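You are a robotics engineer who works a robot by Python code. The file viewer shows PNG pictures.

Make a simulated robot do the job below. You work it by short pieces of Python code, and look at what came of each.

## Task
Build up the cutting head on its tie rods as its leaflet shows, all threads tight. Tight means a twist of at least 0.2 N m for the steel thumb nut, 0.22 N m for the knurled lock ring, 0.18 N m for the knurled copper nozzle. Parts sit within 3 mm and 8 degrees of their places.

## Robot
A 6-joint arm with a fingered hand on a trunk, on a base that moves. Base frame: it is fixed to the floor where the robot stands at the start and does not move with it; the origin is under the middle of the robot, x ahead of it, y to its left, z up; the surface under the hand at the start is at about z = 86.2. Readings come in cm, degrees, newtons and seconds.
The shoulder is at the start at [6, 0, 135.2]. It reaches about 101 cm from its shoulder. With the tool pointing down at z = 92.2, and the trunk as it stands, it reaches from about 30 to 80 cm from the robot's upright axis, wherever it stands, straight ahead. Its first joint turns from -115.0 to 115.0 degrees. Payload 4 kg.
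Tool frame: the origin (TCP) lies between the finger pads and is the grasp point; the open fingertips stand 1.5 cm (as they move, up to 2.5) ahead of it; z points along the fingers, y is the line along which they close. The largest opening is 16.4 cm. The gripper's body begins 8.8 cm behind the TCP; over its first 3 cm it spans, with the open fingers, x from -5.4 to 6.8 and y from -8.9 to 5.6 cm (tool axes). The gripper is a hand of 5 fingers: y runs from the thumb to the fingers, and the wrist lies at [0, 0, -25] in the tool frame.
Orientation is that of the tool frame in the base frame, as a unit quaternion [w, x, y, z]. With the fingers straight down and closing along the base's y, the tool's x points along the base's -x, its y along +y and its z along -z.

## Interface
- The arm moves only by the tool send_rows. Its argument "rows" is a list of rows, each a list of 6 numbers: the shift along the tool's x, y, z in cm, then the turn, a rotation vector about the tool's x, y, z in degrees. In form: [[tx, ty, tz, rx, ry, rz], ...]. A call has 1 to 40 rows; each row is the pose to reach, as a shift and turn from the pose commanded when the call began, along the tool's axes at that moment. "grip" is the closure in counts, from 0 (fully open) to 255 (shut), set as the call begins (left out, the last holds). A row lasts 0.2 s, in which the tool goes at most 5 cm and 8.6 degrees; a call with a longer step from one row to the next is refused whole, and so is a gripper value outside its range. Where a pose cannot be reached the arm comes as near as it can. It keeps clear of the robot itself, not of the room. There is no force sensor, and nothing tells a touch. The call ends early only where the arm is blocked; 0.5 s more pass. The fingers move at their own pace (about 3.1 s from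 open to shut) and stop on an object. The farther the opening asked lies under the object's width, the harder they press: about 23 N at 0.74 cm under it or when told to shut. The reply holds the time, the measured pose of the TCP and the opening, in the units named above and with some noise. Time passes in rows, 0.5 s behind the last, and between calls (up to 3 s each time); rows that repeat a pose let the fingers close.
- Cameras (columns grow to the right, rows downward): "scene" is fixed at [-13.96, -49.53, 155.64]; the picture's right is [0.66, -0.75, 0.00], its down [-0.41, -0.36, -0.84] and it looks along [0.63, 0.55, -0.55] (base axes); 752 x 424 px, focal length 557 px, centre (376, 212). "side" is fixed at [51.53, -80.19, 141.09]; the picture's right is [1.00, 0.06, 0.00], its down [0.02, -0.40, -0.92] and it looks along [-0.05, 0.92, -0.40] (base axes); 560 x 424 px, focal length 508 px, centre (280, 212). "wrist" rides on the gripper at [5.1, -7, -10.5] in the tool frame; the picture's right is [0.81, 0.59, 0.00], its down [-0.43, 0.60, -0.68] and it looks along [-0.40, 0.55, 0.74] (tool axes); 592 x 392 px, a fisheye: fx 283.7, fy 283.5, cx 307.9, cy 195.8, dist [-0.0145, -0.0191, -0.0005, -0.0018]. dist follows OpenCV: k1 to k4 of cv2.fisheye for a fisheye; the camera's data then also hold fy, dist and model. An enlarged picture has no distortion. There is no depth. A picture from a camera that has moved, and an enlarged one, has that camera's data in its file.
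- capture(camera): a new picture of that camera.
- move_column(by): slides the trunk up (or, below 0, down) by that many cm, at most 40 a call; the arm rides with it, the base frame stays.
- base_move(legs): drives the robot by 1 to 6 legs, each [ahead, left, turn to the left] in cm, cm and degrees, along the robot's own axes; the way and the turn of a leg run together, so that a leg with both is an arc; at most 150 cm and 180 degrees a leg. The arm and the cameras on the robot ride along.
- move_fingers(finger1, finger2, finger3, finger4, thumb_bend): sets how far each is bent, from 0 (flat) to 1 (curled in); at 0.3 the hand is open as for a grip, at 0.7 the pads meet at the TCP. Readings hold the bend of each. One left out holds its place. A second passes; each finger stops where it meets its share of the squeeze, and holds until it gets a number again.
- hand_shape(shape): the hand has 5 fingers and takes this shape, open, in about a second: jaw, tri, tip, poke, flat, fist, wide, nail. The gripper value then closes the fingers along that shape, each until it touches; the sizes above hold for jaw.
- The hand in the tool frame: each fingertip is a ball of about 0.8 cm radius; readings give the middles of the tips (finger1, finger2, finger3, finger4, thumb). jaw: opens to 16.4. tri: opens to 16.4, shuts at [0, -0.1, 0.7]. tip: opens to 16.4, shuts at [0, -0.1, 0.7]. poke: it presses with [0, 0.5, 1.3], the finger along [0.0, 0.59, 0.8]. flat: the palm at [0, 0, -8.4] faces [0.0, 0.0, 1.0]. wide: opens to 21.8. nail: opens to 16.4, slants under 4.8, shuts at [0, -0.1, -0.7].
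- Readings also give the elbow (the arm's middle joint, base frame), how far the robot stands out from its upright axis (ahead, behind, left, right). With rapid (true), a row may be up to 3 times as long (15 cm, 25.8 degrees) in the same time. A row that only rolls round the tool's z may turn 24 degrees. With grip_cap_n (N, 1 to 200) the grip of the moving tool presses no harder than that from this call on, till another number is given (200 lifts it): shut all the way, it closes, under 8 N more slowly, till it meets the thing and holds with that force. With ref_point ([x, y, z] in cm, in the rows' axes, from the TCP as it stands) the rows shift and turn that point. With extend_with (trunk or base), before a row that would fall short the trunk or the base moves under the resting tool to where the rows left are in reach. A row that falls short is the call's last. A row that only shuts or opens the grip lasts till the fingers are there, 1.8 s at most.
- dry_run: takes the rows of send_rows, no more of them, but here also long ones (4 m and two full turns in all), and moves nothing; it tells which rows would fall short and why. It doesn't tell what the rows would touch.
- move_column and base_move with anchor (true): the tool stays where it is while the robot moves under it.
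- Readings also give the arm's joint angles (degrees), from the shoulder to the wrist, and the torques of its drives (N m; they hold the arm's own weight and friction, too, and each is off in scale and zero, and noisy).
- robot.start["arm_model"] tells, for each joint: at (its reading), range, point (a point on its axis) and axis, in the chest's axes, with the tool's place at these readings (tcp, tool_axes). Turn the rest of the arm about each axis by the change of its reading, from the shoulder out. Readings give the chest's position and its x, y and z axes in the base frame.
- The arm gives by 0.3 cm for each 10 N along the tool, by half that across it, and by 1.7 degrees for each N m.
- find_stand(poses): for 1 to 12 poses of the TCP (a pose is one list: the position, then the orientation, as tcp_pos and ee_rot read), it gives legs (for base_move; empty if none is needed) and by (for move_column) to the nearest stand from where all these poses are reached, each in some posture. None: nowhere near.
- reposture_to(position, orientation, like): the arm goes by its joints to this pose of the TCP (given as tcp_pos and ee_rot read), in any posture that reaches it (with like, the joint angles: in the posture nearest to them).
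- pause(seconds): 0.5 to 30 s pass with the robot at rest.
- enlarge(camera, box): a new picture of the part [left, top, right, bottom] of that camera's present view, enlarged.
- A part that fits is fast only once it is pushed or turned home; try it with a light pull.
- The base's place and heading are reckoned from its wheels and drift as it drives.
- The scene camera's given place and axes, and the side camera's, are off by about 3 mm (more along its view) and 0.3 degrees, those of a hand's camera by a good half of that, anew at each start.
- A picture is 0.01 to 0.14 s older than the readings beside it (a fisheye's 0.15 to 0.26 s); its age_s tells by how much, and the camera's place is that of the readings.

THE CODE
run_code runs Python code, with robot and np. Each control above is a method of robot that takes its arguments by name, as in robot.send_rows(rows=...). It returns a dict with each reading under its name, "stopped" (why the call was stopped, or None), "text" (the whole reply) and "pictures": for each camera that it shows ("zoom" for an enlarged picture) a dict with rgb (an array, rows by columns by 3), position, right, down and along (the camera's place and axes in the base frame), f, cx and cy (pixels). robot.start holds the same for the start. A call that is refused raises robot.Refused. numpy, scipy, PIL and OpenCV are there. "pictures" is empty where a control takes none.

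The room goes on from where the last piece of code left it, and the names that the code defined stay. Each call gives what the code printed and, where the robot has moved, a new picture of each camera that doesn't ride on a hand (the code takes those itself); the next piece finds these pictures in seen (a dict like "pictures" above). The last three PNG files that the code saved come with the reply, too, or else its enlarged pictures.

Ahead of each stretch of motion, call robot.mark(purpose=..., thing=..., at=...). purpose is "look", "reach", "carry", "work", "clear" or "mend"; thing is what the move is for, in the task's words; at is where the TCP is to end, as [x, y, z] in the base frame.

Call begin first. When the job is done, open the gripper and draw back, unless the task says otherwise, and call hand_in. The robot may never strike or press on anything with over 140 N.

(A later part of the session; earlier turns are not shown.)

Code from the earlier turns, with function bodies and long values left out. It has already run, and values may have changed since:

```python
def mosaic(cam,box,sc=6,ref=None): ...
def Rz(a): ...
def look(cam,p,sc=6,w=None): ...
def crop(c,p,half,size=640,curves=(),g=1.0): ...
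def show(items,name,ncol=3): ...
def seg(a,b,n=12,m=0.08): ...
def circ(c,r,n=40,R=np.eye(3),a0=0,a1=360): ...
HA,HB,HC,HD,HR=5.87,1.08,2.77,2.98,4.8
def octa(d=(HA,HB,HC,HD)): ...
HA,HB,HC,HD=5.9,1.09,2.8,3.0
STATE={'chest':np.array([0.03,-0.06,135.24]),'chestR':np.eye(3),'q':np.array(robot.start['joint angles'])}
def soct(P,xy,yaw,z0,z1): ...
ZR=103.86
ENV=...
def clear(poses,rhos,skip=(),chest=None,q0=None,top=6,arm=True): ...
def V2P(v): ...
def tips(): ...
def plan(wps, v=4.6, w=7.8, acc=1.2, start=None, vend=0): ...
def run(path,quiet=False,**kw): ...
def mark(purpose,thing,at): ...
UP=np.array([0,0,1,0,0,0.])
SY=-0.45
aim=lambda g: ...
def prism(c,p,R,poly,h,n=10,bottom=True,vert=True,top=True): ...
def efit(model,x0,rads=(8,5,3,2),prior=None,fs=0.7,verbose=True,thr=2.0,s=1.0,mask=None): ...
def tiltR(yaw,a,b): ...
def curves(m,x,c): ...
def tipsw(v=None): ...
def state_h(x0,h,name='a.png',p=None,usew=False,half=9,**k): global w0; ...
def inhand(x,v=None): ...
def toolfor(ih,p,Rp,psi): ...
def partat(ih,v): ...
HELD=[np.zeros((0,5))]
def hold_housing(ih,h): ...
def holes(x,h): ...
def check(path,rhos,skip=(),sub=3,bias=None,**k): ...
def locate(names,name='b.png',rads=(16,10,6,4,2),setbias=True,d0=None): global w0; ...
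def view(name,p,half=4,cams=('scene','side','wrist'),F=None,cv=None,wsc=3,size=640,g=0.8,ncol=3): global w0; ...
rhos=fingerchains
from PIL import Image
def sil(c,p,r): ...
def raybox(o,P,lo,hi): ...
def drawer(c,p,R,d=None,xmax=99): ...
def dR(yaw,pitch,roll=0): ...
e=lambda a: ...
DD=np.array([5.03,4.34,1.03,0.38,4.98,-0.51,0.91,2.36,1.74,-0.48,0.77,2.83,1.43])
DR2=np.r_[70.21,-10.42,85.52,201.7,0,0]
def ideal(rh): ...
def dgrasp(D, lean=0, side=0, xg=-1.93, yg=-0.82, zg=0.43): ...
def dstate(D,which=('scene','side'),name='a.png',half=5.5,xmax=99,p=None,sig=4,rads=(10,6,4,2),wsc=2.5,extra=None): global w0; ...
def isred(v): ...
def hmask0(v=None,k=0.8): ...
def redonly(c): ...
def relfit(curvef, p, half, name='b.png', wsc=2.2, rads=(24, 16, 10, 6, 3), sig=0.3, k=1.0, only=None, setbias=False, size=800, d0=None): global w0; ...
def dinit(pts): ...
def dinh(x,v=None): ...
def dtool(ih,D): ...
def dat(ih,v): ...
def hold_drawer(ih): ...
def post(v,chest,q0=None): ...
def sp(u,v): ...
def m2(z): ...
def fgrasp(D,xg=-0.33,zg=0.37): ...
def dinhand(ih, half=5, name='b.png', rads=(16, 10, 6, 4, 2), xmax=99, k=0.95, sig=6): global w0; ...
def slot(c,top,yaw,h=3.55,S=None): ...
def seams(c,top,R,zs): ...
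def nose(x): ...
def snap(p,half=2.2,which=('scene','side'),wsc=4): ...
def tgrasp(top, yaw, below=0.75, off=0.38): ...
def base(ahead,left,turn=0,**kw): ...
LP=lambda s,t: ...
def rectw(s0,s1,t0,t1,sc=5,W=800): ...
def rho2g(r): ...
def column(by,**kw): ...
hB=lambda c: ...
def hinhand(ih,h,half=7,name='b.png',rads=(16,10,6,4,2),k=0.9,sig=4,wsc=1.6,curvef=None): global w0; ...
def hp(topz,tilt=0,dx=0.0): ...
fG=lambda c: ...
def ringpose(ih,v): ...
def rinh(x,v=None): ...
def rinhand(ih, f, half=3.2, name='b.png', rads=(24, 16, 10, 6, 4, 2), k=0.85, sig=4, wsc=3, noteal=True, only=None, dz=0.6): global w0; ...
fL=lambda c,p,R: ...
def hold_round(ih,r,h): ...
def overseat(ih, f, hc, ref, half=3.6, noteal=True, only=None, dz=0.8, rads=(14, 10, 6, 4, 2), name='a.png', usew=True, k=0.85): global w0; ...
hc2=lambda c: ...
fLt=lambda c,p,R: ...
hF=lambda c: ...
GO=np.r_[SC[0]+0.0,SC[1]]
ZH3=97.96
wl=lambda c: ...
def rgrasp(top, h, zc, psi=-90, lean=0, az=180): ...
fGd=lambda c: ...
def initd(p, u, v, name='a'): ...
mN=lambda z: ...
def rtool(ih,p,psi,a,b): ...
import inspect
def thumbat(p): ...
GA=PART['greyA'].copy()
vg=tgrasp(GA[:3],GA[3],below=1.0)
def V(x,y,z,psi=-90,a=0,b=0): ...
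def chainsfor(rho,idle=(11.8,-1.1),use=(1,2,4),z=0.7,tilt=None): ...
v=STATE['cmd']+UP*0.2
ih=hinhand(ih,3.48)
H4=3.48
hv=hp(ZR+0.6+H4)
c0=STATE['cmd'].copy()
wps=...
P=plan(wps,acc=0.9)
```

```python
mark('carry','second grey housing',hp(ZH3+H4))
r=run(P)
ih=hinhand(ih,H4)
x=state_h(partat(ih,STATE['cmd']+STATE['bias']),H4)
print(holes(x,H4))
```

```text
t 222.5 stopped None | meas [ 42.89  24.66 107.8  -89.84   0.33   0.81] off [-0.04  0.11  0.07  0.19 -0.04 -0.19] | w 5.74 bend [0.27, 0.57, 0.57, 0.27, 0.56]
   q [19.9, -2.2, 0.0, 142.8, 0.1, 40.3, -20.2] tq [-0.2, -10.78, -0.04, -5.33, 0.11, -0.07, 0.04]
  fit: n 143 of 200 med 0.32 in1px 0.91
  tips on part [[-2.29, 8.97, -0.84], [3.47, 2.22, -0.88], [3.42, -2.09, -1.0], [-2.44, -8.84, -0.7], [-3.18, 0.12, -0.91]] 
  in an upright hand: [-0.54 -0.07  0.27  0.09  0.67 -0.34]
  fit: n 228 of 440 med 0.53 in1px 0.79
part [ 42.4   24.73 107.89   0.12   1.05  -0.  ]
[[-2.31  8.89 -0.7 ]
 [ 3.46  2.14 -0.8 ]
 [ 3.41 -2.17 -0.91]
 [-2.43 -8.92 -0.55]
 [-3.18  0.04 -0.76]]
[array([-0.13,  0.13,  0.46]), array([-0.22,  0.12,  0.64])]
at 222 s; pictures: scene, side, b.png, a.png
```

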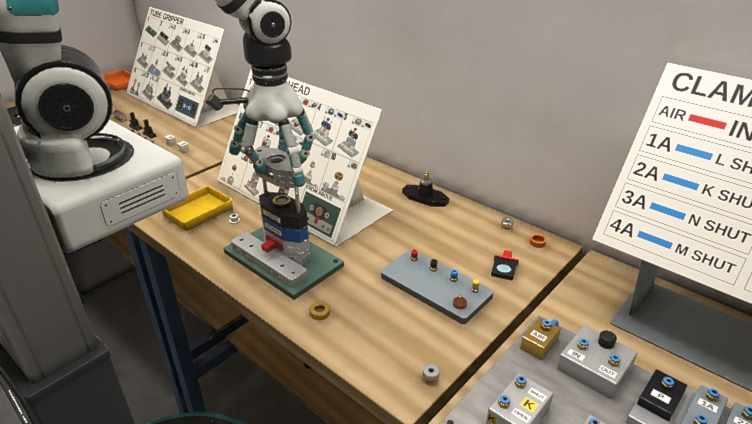

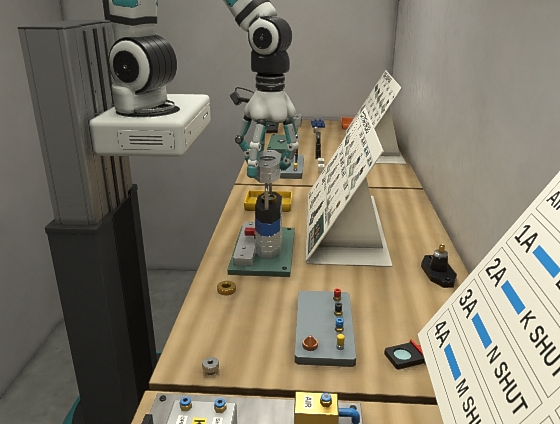

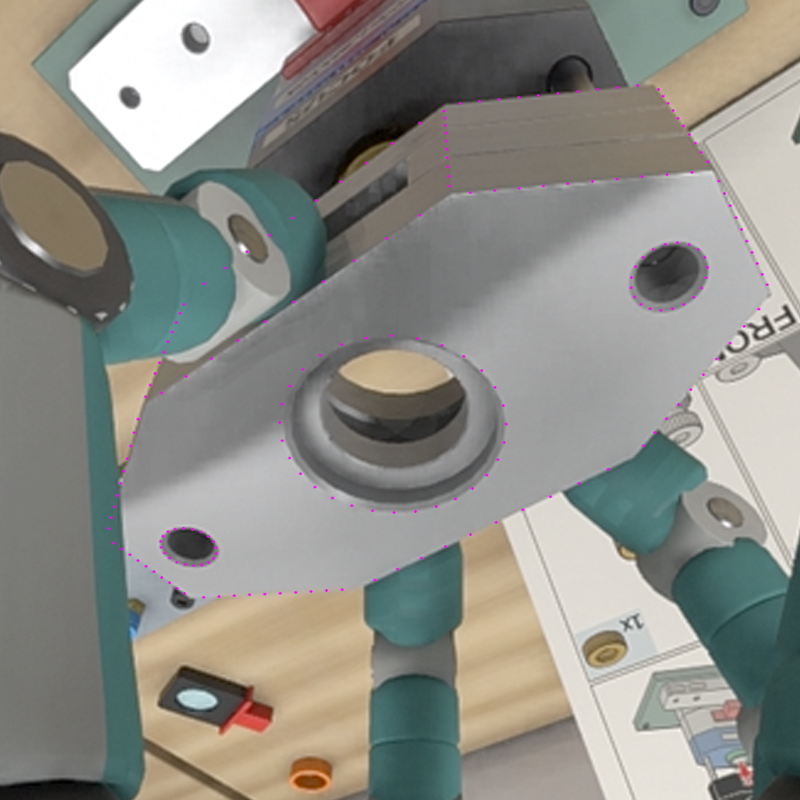

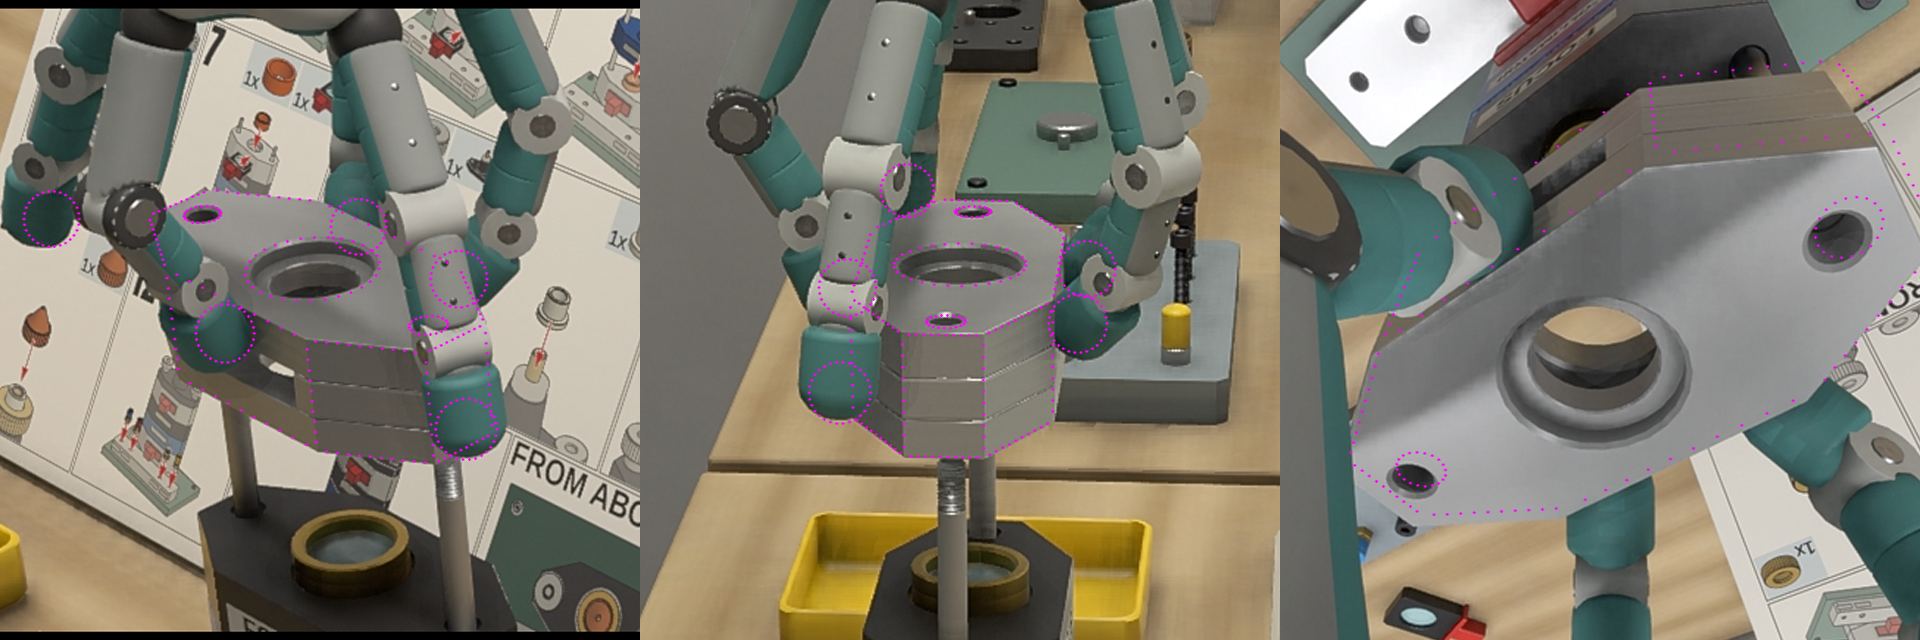

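```python
tv=toolfor(ih,x[:3],tiltR(*x[3:6]),-90); print(tv-STATE['cmd'])
STATE['bias']=tv-STATE['cmd']; STATE['bias'][3:]*=0.7
g=aim(hp(ZR+0.2+H4)); print(g)
r=run(plan([(g,0,0.4)],acc=0.4))
x=state_h(partat(ih,STATE['cmd']+STATE['bias']),H4)
print(holes(x,H4))
```

```text
[-0.    0.26 -0.12  0.06  0.01 -0.66]
[ 43.11  24.48 107.38 -90.59  -0.68   0.8 ]
t 223.3 stopped None | meas [ 43.21  24.53 107.37 -90.4   -0.33   0.81] off [ 0.1   0.05 -0.01  0.18  0.36  0.01] | w 5.74 bend [0.27, 0.57, 0.57, 0.27, 0.56]
   q [19.4, -1.6, 0.0, 142.7, -1.0, 39.5, -18.4] tq [-0.17, -10.88, 0.41, -5.16, 0.15, -0.01, -0.06]
  fit: n 241 of 440 med 0.53 in1px 0.75
part [ 42.6   24.63 107.6   -0.37   0.28   0.06]
[[-2.3   9.01 -0.95]
 [ 3.44  2.25 -0.95]
 [ 3.39 -2.06 -1.04]
 [-2.48 -8.8  -0.72]
 [-3.2   0.16 -0.98]]
[array([ 0.03, -0.02,  0.24]), array([ 0.02, -0.02,  0.28])]
at 223 s; pictures: scene, side, a.png
```

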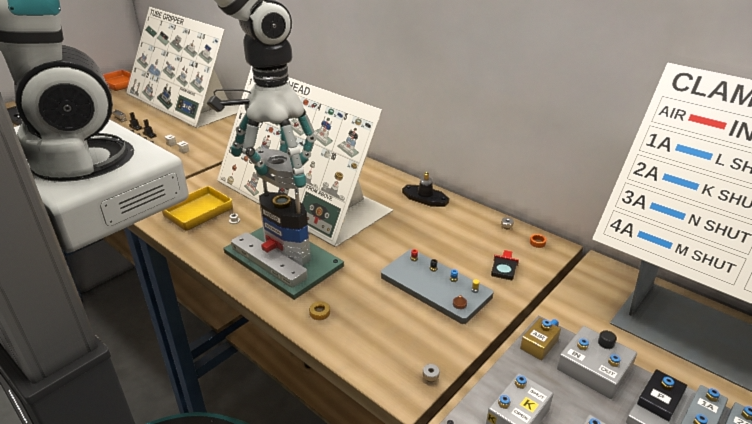

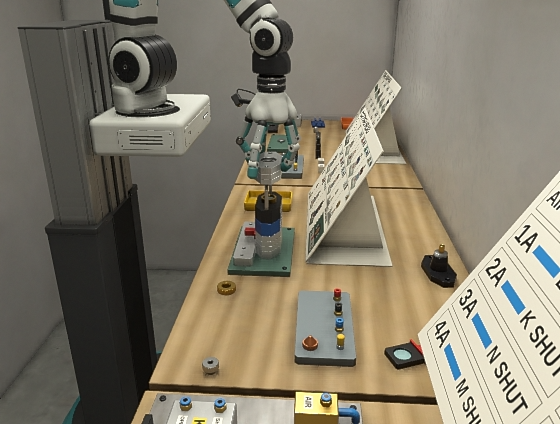

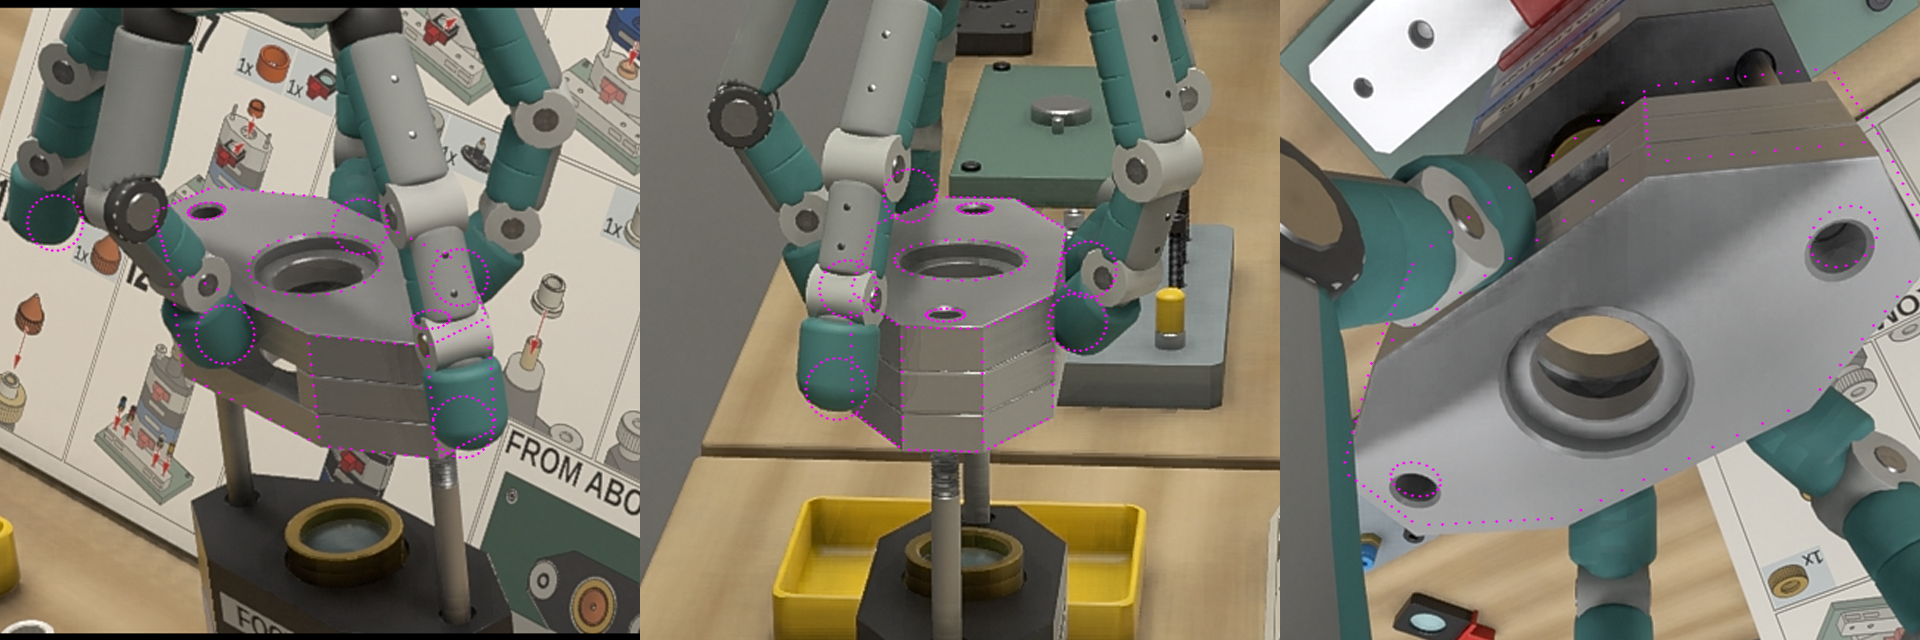

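```python
g=STATE['cmd']+[-0.02,0.02,-1.25,0,0,0]
r=run(plan([(g,0,0.35)],acc=0.4))
x=state_h(partat(ih,STATE['cmd']+STATE['bias']),H4)
print(holes(x,H4))
```

```text
t 224.8 stopped None | meas [ 43.11  24.56 106.17 -90.4   -0.33   0.81] off [0.02 0.06 0.04 0.18 0.36 0.01] | w 5.72 bend [0.27, 0.56, 0.57, 0.27, 0.56]
   q [19.4, 0.3, 0.0, 143.2, -1.0, 37.1, -18.3] tq [-0.24, -11.02, 0.34, -4.5, 0.15, 0.11, -0.03]
  fit: n 238 of 440 med 0.57 in1px 0.68
part [ 42.5   24.78 106.27  -0.68  -0.31   0.28]
[[-2.27  8.87 -0.78]
 [ 3.52  2.18 -0.87]
 [ 3.49 -2.16 -0.97]
 [-2.34 -8.94 -0.74]
 [-3.12  0.02 -0.91]]
[array([-0.11,  0.09, -1.05]), array([-0.07,  0.09, -1.1 ])]
at 225 s; pictures: scene, side, a.png
```

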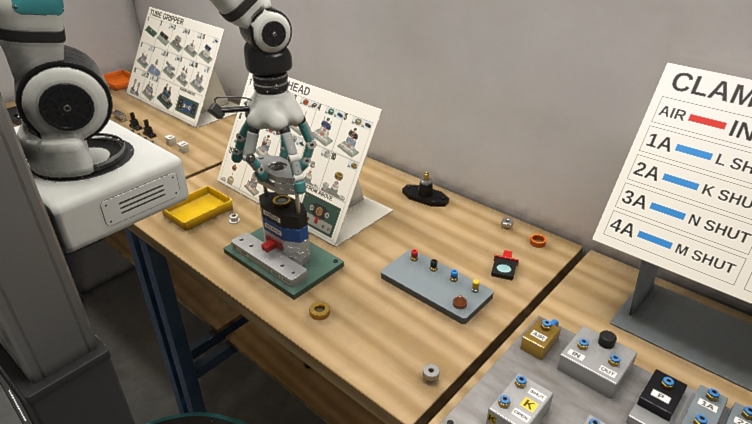

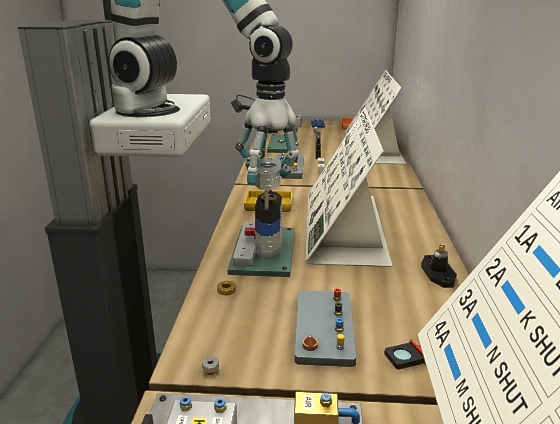

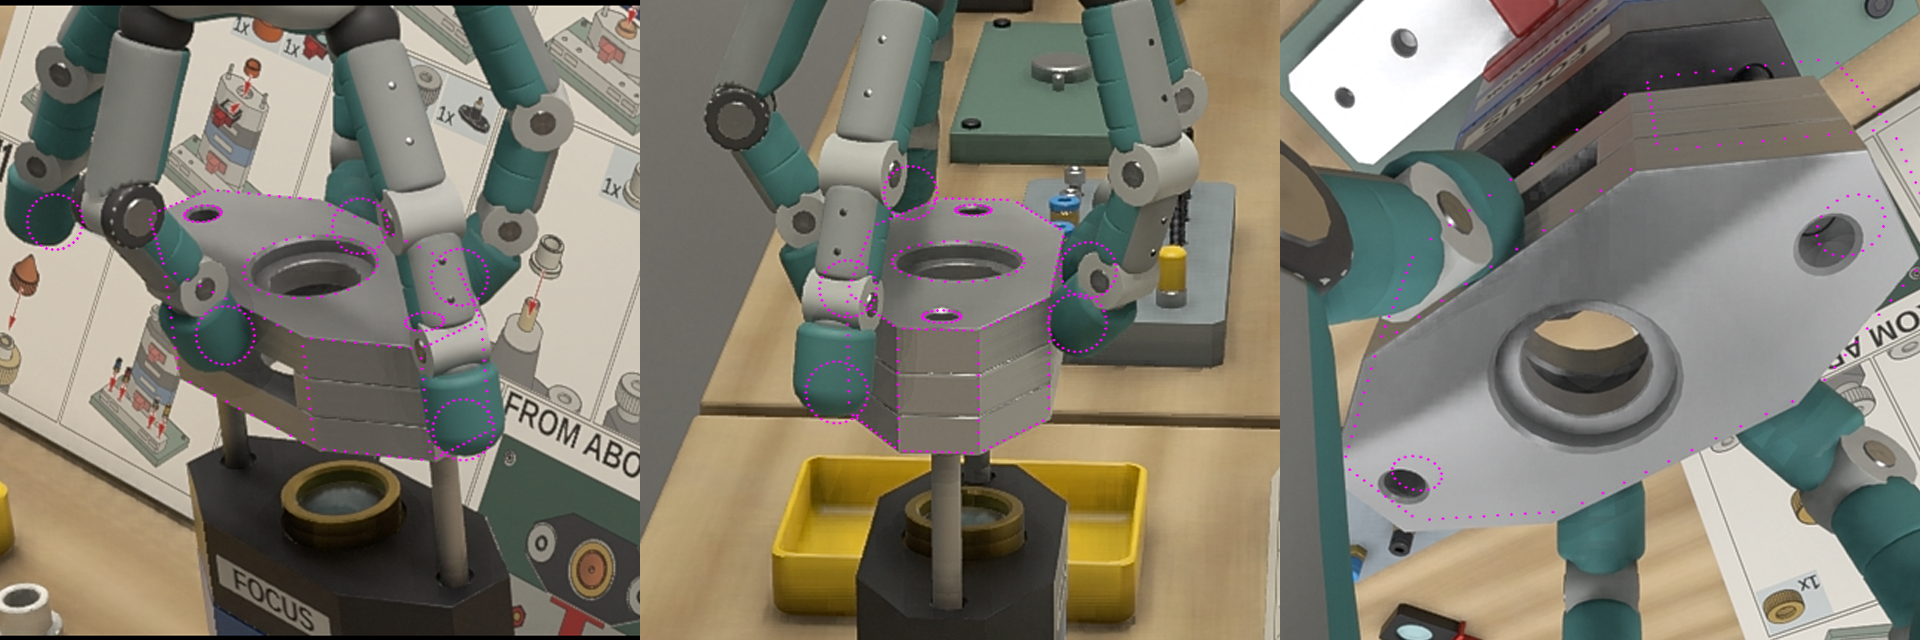

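```python
c0=STATE['cmd'].copy(); dz=ZH3+H4+0.05-106.30
g=c0+[0.06,-0.04,dz,0,0,0]
P=plan([(c0+[0.06,-0.04,dz+1.3,0,0,0],0,1.1),(g,0,0.4)],acc=0.5)
c=check(P,rhos(),top=4,skip=('lensG','stack'))
r=run(P)
x=state_h(partat(ih,STATE['cmd']+STATE['bias']),H4)
print(holes(x,H4), x[2]-H4-ZH3)
```

```text
rows 9 | every row is in reach
 clear: [(0.9, 'rod2', 'held', 27), (1.04, 'rod1', 'held', 13), (6.95, 'drawerA', 'held', 27), (8.52, 'chest', 'cam', 5)]
 q end [ 19.   9.   0. 144.  -2.  27. -17.] min [ 19.   0.   0. 144.  -2.  27. -18.] max [ 19.   9.   0. 144.  -1.  36. -17.] ik err 0.00
t 226.9 stopped None | meas [ 43.08  24.57 101.51 -90.4   -0.33   0.81] off [-0.07  0.11  0.19  0.18  0.36  0.01] | w 5.68 bend [0.27, 0.56, 0.56, 0.27, 0.56]
   q [19.5, 8.5, 0.0, 143.8, -1.3, 28.3, -18.1] tq [-0.21, -12.61, 0.16, -3.35, 0.1, -0.09, -0.05]
  fit: n 236 of 440 med 0.61 in1px 0.67
part [ 42.58  24.66 101.53  -0.61   0.35   0.19]
[[-2.28  8.94 -0.96]
 [ 3.5   2.24 -0.97]
 [ 3.38 -2.1  -1.  ]
 [-2.38 -8.87 -0.71]
 [-3.14  0.09 -0.97]]
[array([-0.02,  0.02, -5.84]), array([ 0.01,  0.02, -5.78])] 0.0885079852904056
at 227 s; pictures: scene, side, a.png
```

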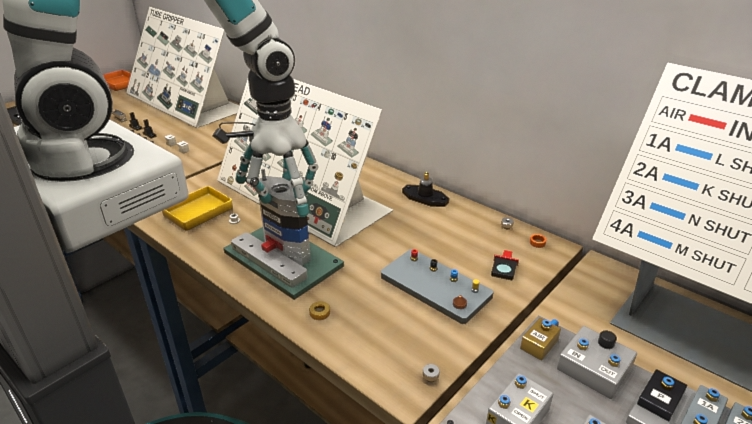

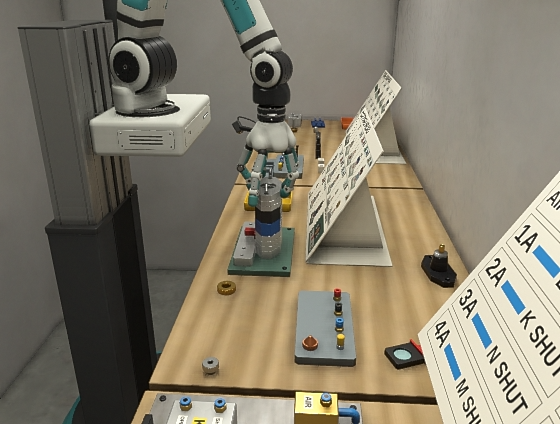

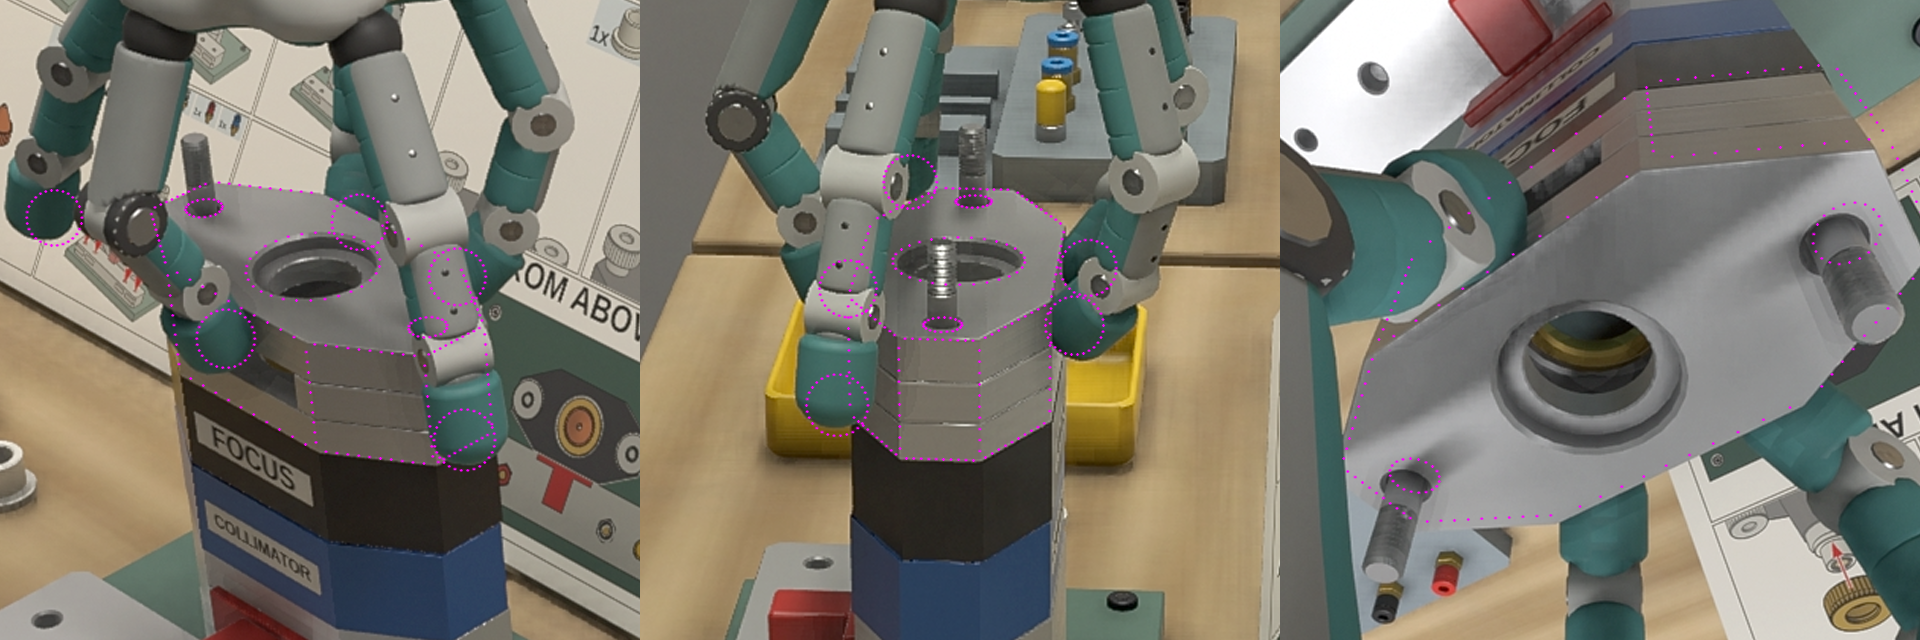

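```python
c0=STATE['cmd'].copy(); up=V(43.6,24.3,109.5,-90.5)
mark('clear','second grey housing',up)
r=run([c0],grip=135,quiet=True); HELD[0]=np.zeros((0,5))
r=run(plan([(c0+UP*3,1.5,2.0),(up,0,3.0)],acc=1.0))
x=state_h(np.r_[GO,101.5,SY,0,0],H4); print(x)
for B in [(4,5),(6,4),(8,3),(6,0)]:
    ch=np.r_[STATE['chest'][0]-8.05+B[0],B[1],STATE['chest'][2]]; print('base',B)
    for n,v in dict(orange2=V(80.7,-12,86.9),dr2=V(71,-10,86,147.7),dr2b=V(71,-10,86,147.7-360),slot=V(36,24.7,100.3,-54.5),cap=V(79.8,17.2,90),top=V(42.6,24.7,111),nut1=V(36.5,-16.5,87),nut2=V(81.6,-4,87),rodA=V(42.6,19.9,105),rodB=V(42.6,29.5,105),sleeve=V(43.4,43.8,86.7),lock=V(35.25,7.55,86.7)).items():
        print('   ',n,post(v,ch).round(0))
```

```text
t 230.3 stopped None | meas [ 43.56  24.29 109.53 -90.4    0.08   0.08] off [-0.04 -0.01  0.03  0.1   0.08  0.08] | w 7.66 bend [0.0, 0.51, 0.51, 0.0, 0.51]
   q [20.1, -4.2, 0.0, 141.5, 0.0, 42.8, -19.9] tq [-0.52, -8.97, 0.6, -5.26, 0.17, 0.05, 0.05]
  fit: n 388 of 440 med 0.52 in1px 0.68
part [ 42.56  24.58 101.57  -0.35   0.26   0.01]
[[ -2.57  11.25   8.84]
 [  4.81   2.67   7.2 ]
 [  4.82  -2.8    7.12]
 [ -2.56 -11.02   8.7 ]
 [ -3.6    0.02   7.08]]
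[ 42.56  24.58 101.57  -0.35   0.26   0.01]
base (4, 5)
    orange2 [ 13.  81.   0.  37.   0.  62. -14.]
    dr2 [  14.   63.    0.   75.    0.   42. -252.]
    dr2b [ 14.  63.   0.  75.   0.  42. 108.]
    slot [-37.  12.   0. 141.   0.  26.   1.]
    cap [-10.  72.   0.  50.   0.  58.  10.]
    top [-31.   4.   0. 130.   0.  46.  31.]
    nut1 [ 39.  38.   0. 134.   0.   8. -39.]
    nut2 [ 7. 79.  0. 41.  0. 60. -7.]
    rodA [-25.   9.   0. 135.   0.  36.  24.]
    rodB [-37.  15.   0. 127.   0.  38.  37.]
    sleeve [-49.  50.   0. 103.   0.  27.  49.]
    lock [ -6.  36.   0. 147.  -1.  -3.   7.]
base (6, 4)
    orange2 [ 13.  75.   0.  49.   0.  56. -13.]
    dr2 [  13.   60.    0.   81.    0.   39. -251.]
    dr2b [ 13.  60.   0.  81.   0.  39. 109.]
    slot [-41.  11.   0. 143.   0.  26.   5.]
    cap [-11.  68.   0.  58.   0.  54.  11.]
    top [-34.   2.   0. 132.   0.  46.  34.]
    nut1 [ 40.  37.   0. 137.   0.   5. -40.]
    nut2 [ 6. 74.  0. 51.  0. 55. -7.]
    rodA [-27.   7.   0. 138.   0.  35.  27.]
    rodB [-40.  14.   0. 129.   0.  38.  40.]
    sleeve [-52.  49.   0. 104.   0.  26.  51.]
    lock [ -9.  36.   0. 150.  -0.  -6.   9.]
base (8, 3)
    orange2 [ 12.  71.   0.  58.   0.  51. -13.]
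    dr2 [  13.   58.    0.   86.    0.   36. -251.]
    dr2b [ 13.  58.   0.  86.   0.  36. 109.]
    slot [-44.  10.   0. 144.   0.  25.   9.]
    cap [-12.  65.   0.  64.   0.  51.  12.]
    top [-37.   1.   0. 133.   0.  46.  37.]
    nut1 [ 41.  37.   0. 141.   0.   3. -41.]
    nut2 [ 6. 70.  0. 60.  0. 51. -6.]
    rodA [-31.   5.   0. 140.   0.  35.  30.]
    rodB [-43.  13.   0. 130.   0.  37.  43.]
    sleeve [-54.  49.   0. 105.   0.  26.  54.]
    lock [-12.  36.   0. 152.  -0.  -8.  12.]
base (6, 0)
    orange2 [ 10.  73.   0.  53.   0.  54. -10.]
    dr2 [   9.   59.    0.   83.    0.   37. -247.]
    dr2b [  9.  59.   0.  83.   0.  37. 113.]
    slot [-46.  14.   0. 138.   0.  27.  10.]
    cap [-14.  70.   0.  54.   0.  56.  14.]
    top [-39.   6.   0. 128.   0.  47.  39.]
    nut1 [ 34.  36.   0. 141.   1.   2. -34.]
    nut2 [ 3. 73.  0. 53.  0. 54. -3.]
    rodA [-33.   9.   0. 134.   0.  36.  33.]
    rodB [-44.  17.   0. 124.   0.  39.  44.]
    sleeve [-54.  52.   0.  98.   0.  30.  54.]
    lock [-18.  36.   0. 148.  -1.  -5.  18.]
at 230 s; pictures: scene, side, a.png
```

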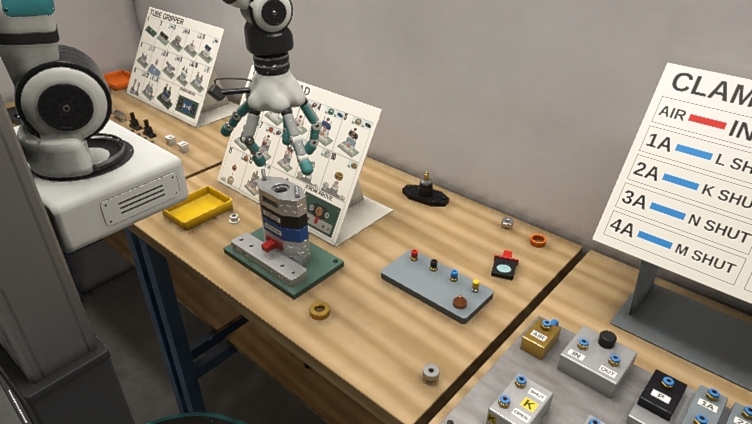

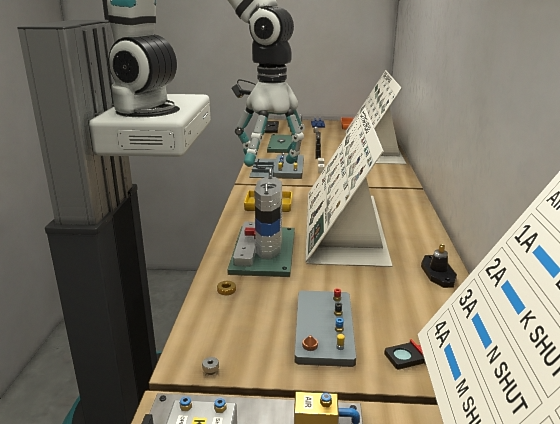

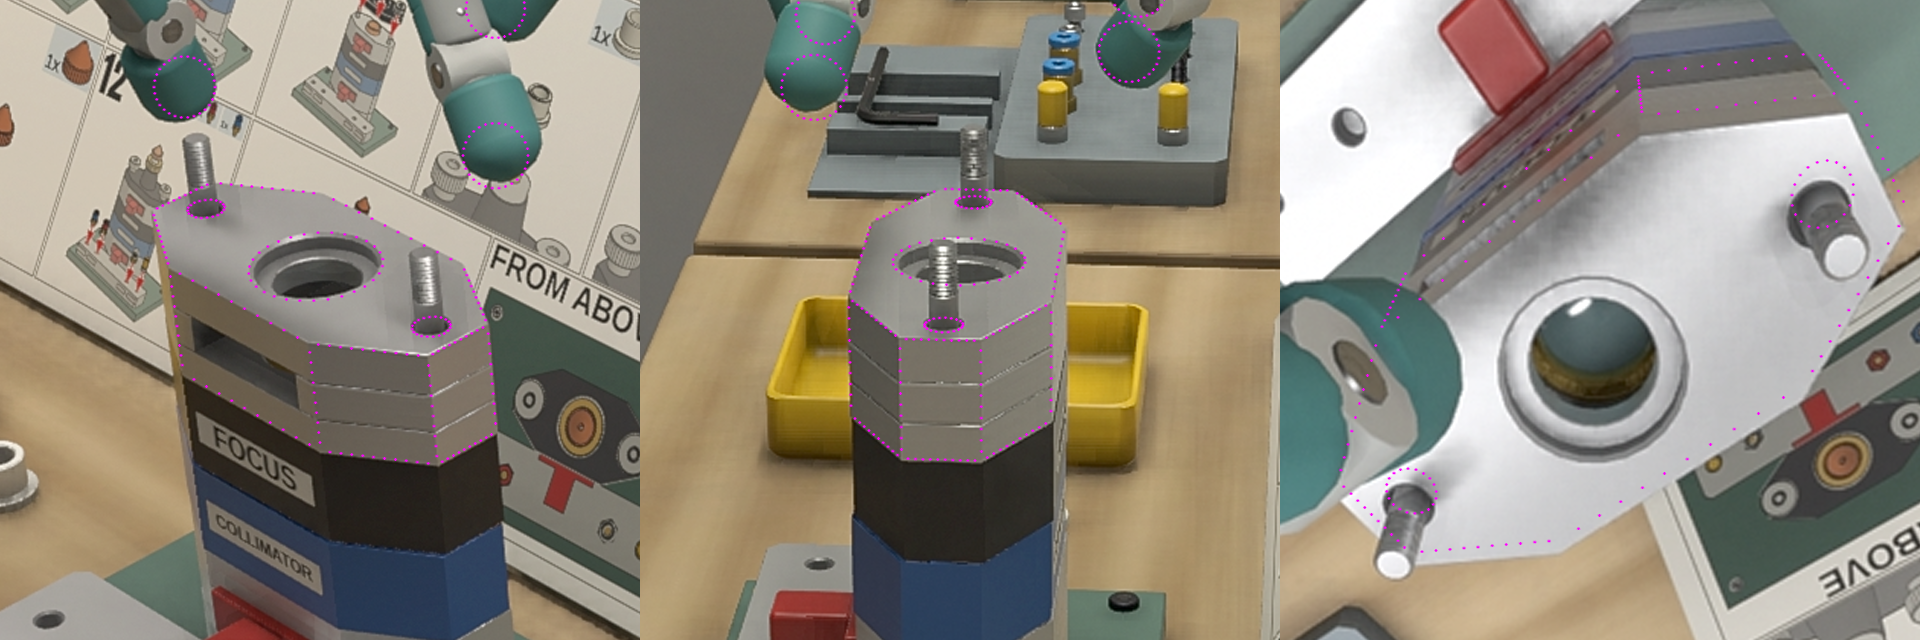

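```python
im=mosaic('scene',[215,60,390,250],sc=6); Image.fromarray(im).save('c.png')
```

```text
at 230 s; pictures: c.png
```

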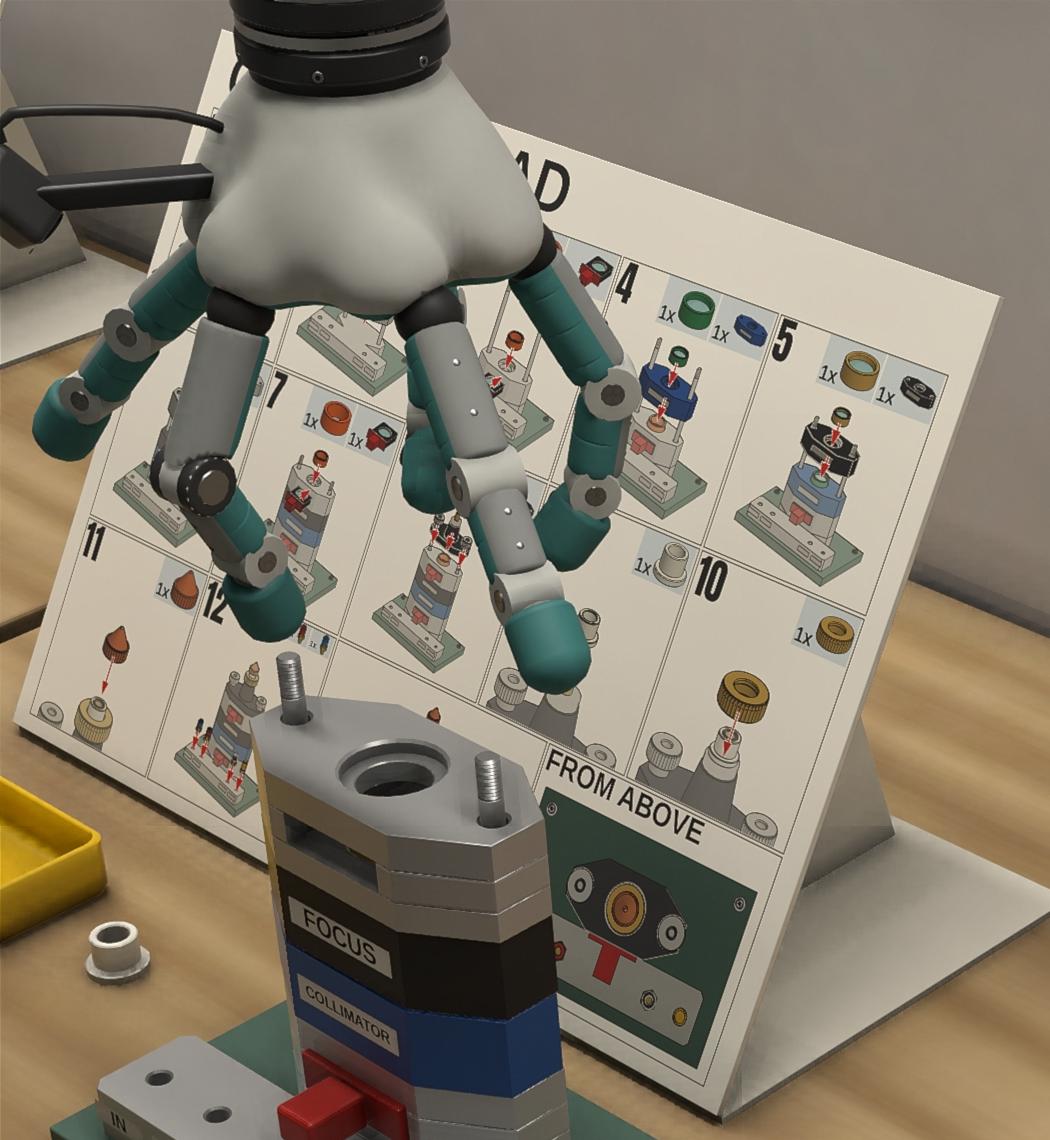

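```python
H4P=x.copy()
cs=[look(k,[42.57,24.65,100.5],sc=6) for k in ('scene','side')]
def m(x):
    p=x[:3]; R=Rz(x[3]); out=[]
    for c in cs:
        out+=[(c,cv) for cv in prism(c,p,R,octa(),x[4],bottom=False)]+[(c,circ(p,x[5],40))]+[(c,circ(p+R[:,1]*s*HR,0.52,20,R)) for s in (1,-1)]
    return out
x=efit(m,np.r_[H4P[:4],3.55,1.82],rads=(6,4,2),prior=lambda x:np.r_[(x[4]-3.58)/0.01]); print(x)
H4P=np.r_[x[:4],0,0]; ZH4=x[2]
def slotc(s,p=H4P):
    R=Rz(p[3]); q=lambda y,z:p[:3]+R@[-HC,y,z]
    return [seg(q(s[0],s[2]),q(s[1],s[2]),14),seg(q(s[0],s[3]),q(s[1],s[3]),14),seg(q(s[0],s[2]),q(s[0],s[3]),8),seg(q(s[1],s[2]),q(s[1],s[3]),8)]
m2=lambda s:[(cs[0],cv) for cv in slotc(s)]
s=efit(m2,[-2.25,2.25,-2.4,-1.2],rads=(8,5,3,2)); print('slot',s,'mid z',ZH4+(s[2]+s[3])/2,'mid y',(s[0]+s[1])/2)
show([crop(cs[0],H4P[:3]-[1,0,1],5,900,curves=curves(m,x,cs[0])+slotc(s),g=0.8),crop(cs[1],H4P[:3]-[0,0,1],5,900,curves=curves(m,x,cs[1])+slotc(s),g=0.8)],'a.png')
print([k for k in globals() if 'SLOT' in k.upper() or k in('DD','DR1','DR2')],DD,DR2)
```

```text
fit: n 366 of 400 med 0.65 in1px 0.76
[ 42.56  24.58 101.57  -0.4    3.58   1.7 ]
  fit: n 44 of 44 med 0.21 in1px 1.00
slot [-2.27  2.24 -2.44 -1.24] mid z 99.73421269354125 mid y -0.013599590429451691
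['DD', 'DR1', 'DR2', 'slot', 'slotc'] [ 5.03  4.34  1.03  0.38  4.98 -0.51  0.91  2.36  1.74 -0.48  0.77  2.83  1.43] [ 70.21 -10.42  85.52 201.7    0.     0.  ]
at 230 s; pictures: a.png
```

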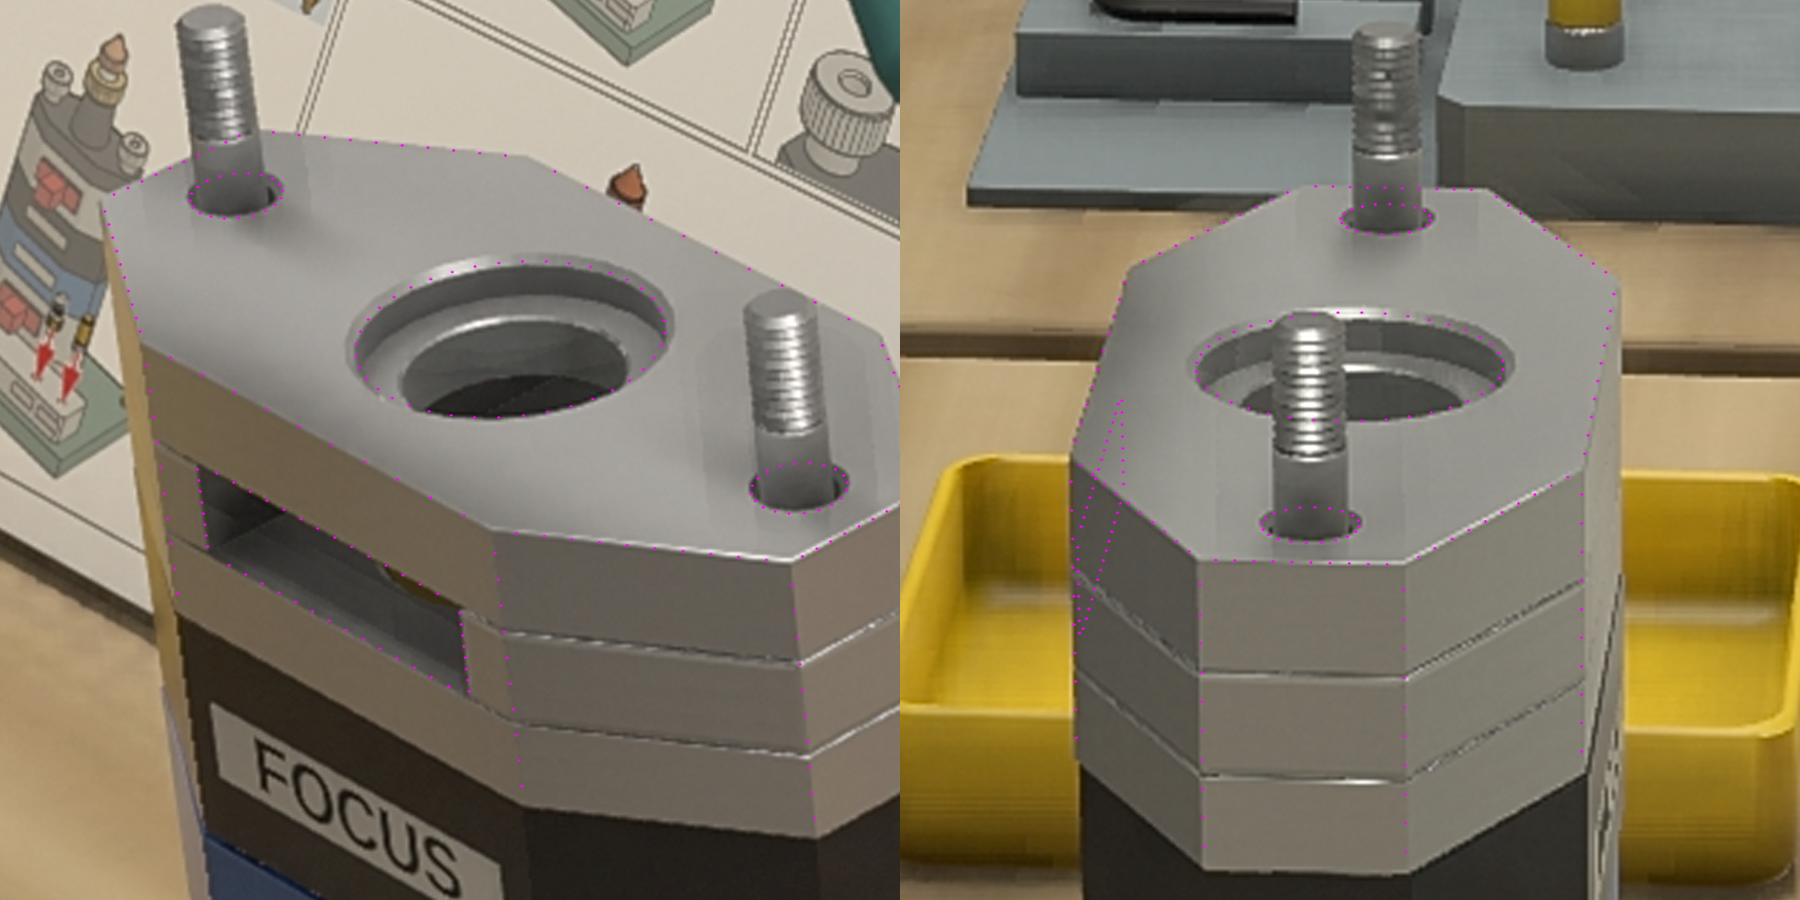

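```python
CB4=H4P[:3].copy(); SLOT2=np.array([CB4[0]-HC,CB4[1]+0.01,99.73])
ENV.pop('lensG'); ENV['stack']=lambda P:soct(P,CB4[:2],SY,85,ZH4)
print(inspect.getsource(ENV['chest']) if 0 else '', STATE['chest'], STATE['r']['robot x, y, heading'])
O2=np.array([80.7,-12.06,86.28])
mark('reach','second orange ring',O2+[0,0,0.6])
r=base(-4.0,-30.4)
```

```text
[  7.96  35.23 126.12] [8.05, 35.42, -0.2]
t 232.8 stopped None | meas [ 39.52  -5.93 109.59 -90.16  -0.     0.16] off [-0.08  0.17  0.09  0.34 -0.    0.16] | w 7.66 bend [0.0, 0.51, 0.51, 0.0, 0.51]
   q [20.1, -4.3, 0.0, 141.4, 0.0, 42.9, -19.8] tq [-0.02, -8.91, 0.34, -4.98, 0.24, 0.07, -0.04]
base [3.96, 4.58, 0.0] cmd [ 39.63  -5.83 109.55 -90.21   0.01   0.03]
at 233 s; pictures: scene, side
```

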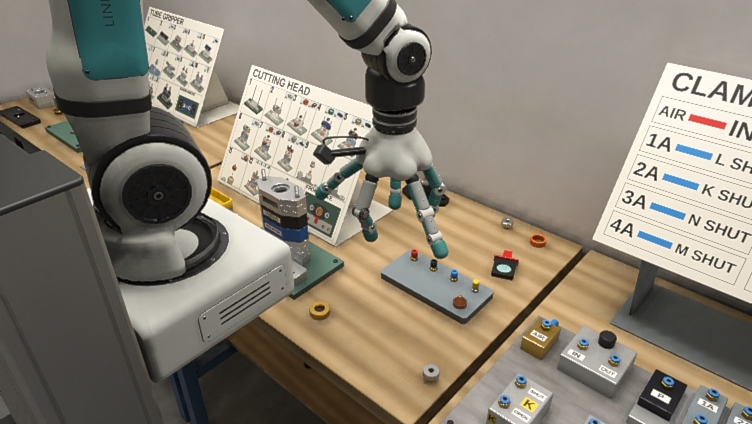

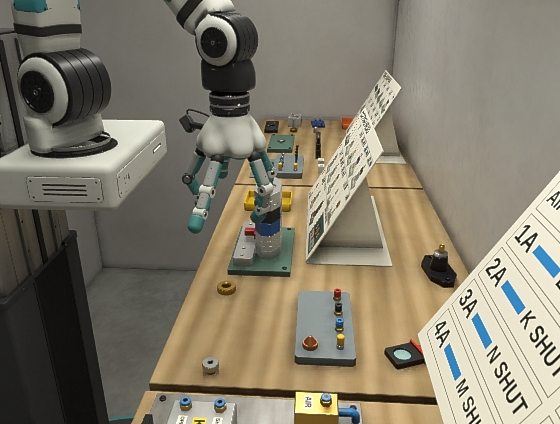

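```python
STATE['bias']=np.array([0,0.2,0,0,0,0.])
locate(['red f','black f','blue f','nozzle','lock','nut1','dr2','orange2'])
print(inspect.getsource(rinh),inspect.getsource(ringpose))
for lean in (3,5):
    vg=rgrasp(O2,1.24,1.1,-90,lean,180); print(vg)
    for idle in ((11.8,-1.1),(9.4,0.5)): clear([V2P(vg+UP*z) for z in (0,2,5)],chainsfor(3.1,idle=idle),top=7)
```

```text
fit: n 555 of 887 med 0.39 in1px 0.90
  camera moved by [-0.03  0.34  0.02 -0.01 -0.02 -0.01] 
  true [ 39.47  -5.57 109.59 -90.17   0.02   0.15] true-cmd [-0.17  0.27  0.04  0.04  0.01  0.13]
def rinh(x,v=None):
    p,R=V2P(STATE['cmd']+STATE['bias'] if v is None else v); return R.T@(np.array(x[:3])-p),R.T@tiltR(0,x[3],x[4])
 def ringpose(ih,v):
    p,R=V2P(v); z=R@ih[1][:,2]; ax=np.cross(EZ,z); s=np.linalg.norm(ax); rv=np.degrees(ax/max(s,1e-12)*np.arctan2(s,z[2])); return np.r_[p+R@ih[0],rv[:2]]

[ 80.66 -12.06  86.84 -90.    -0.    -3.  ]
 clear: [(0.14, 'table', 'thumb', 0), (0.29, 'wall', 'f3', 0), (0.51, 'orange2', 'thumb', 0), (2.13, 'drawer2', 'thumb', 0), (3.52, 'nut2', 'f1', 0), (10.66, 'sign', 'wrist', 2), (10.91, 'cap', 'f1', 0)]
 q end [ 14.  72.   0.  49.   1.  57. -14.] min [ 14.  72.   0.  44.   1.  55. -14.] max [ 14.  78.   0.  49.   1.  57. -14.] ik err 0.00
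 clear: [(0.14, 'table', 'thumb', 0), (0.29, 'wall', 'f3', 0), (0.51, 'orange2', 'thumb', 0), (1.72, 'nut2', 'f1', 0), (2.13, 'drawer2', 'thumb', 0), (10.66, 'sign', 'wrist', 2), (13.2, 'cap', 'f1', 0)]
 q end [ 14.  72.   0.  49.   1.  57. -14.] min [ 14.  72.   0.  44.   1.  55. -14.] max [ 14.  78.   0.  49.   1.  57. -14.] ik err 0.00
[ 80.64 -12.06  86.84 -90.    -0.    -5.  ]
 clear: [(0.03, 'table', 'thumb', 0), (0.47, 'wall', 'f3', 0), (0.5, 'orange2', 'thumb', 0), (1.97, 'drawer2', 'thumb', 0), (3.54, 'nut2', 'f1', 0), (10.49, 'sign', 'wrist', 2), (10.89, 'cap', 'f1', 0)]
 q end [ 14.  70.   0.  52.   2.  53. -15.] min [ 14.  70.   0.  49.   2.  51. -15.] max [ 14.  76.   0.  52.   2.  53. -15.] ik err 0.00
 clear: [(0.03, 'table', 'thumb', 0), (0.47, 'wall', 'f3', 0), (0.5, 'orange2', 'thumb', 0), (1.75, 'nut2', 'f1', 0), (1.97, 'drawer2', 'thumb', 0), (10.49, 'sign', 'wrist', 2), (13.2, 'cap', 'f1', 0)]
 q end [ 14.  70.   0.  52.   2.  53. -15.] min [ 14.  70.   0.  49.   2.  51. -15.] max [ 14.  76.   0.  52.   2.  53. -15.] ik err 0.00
at 233 s; pictures: b.png
```

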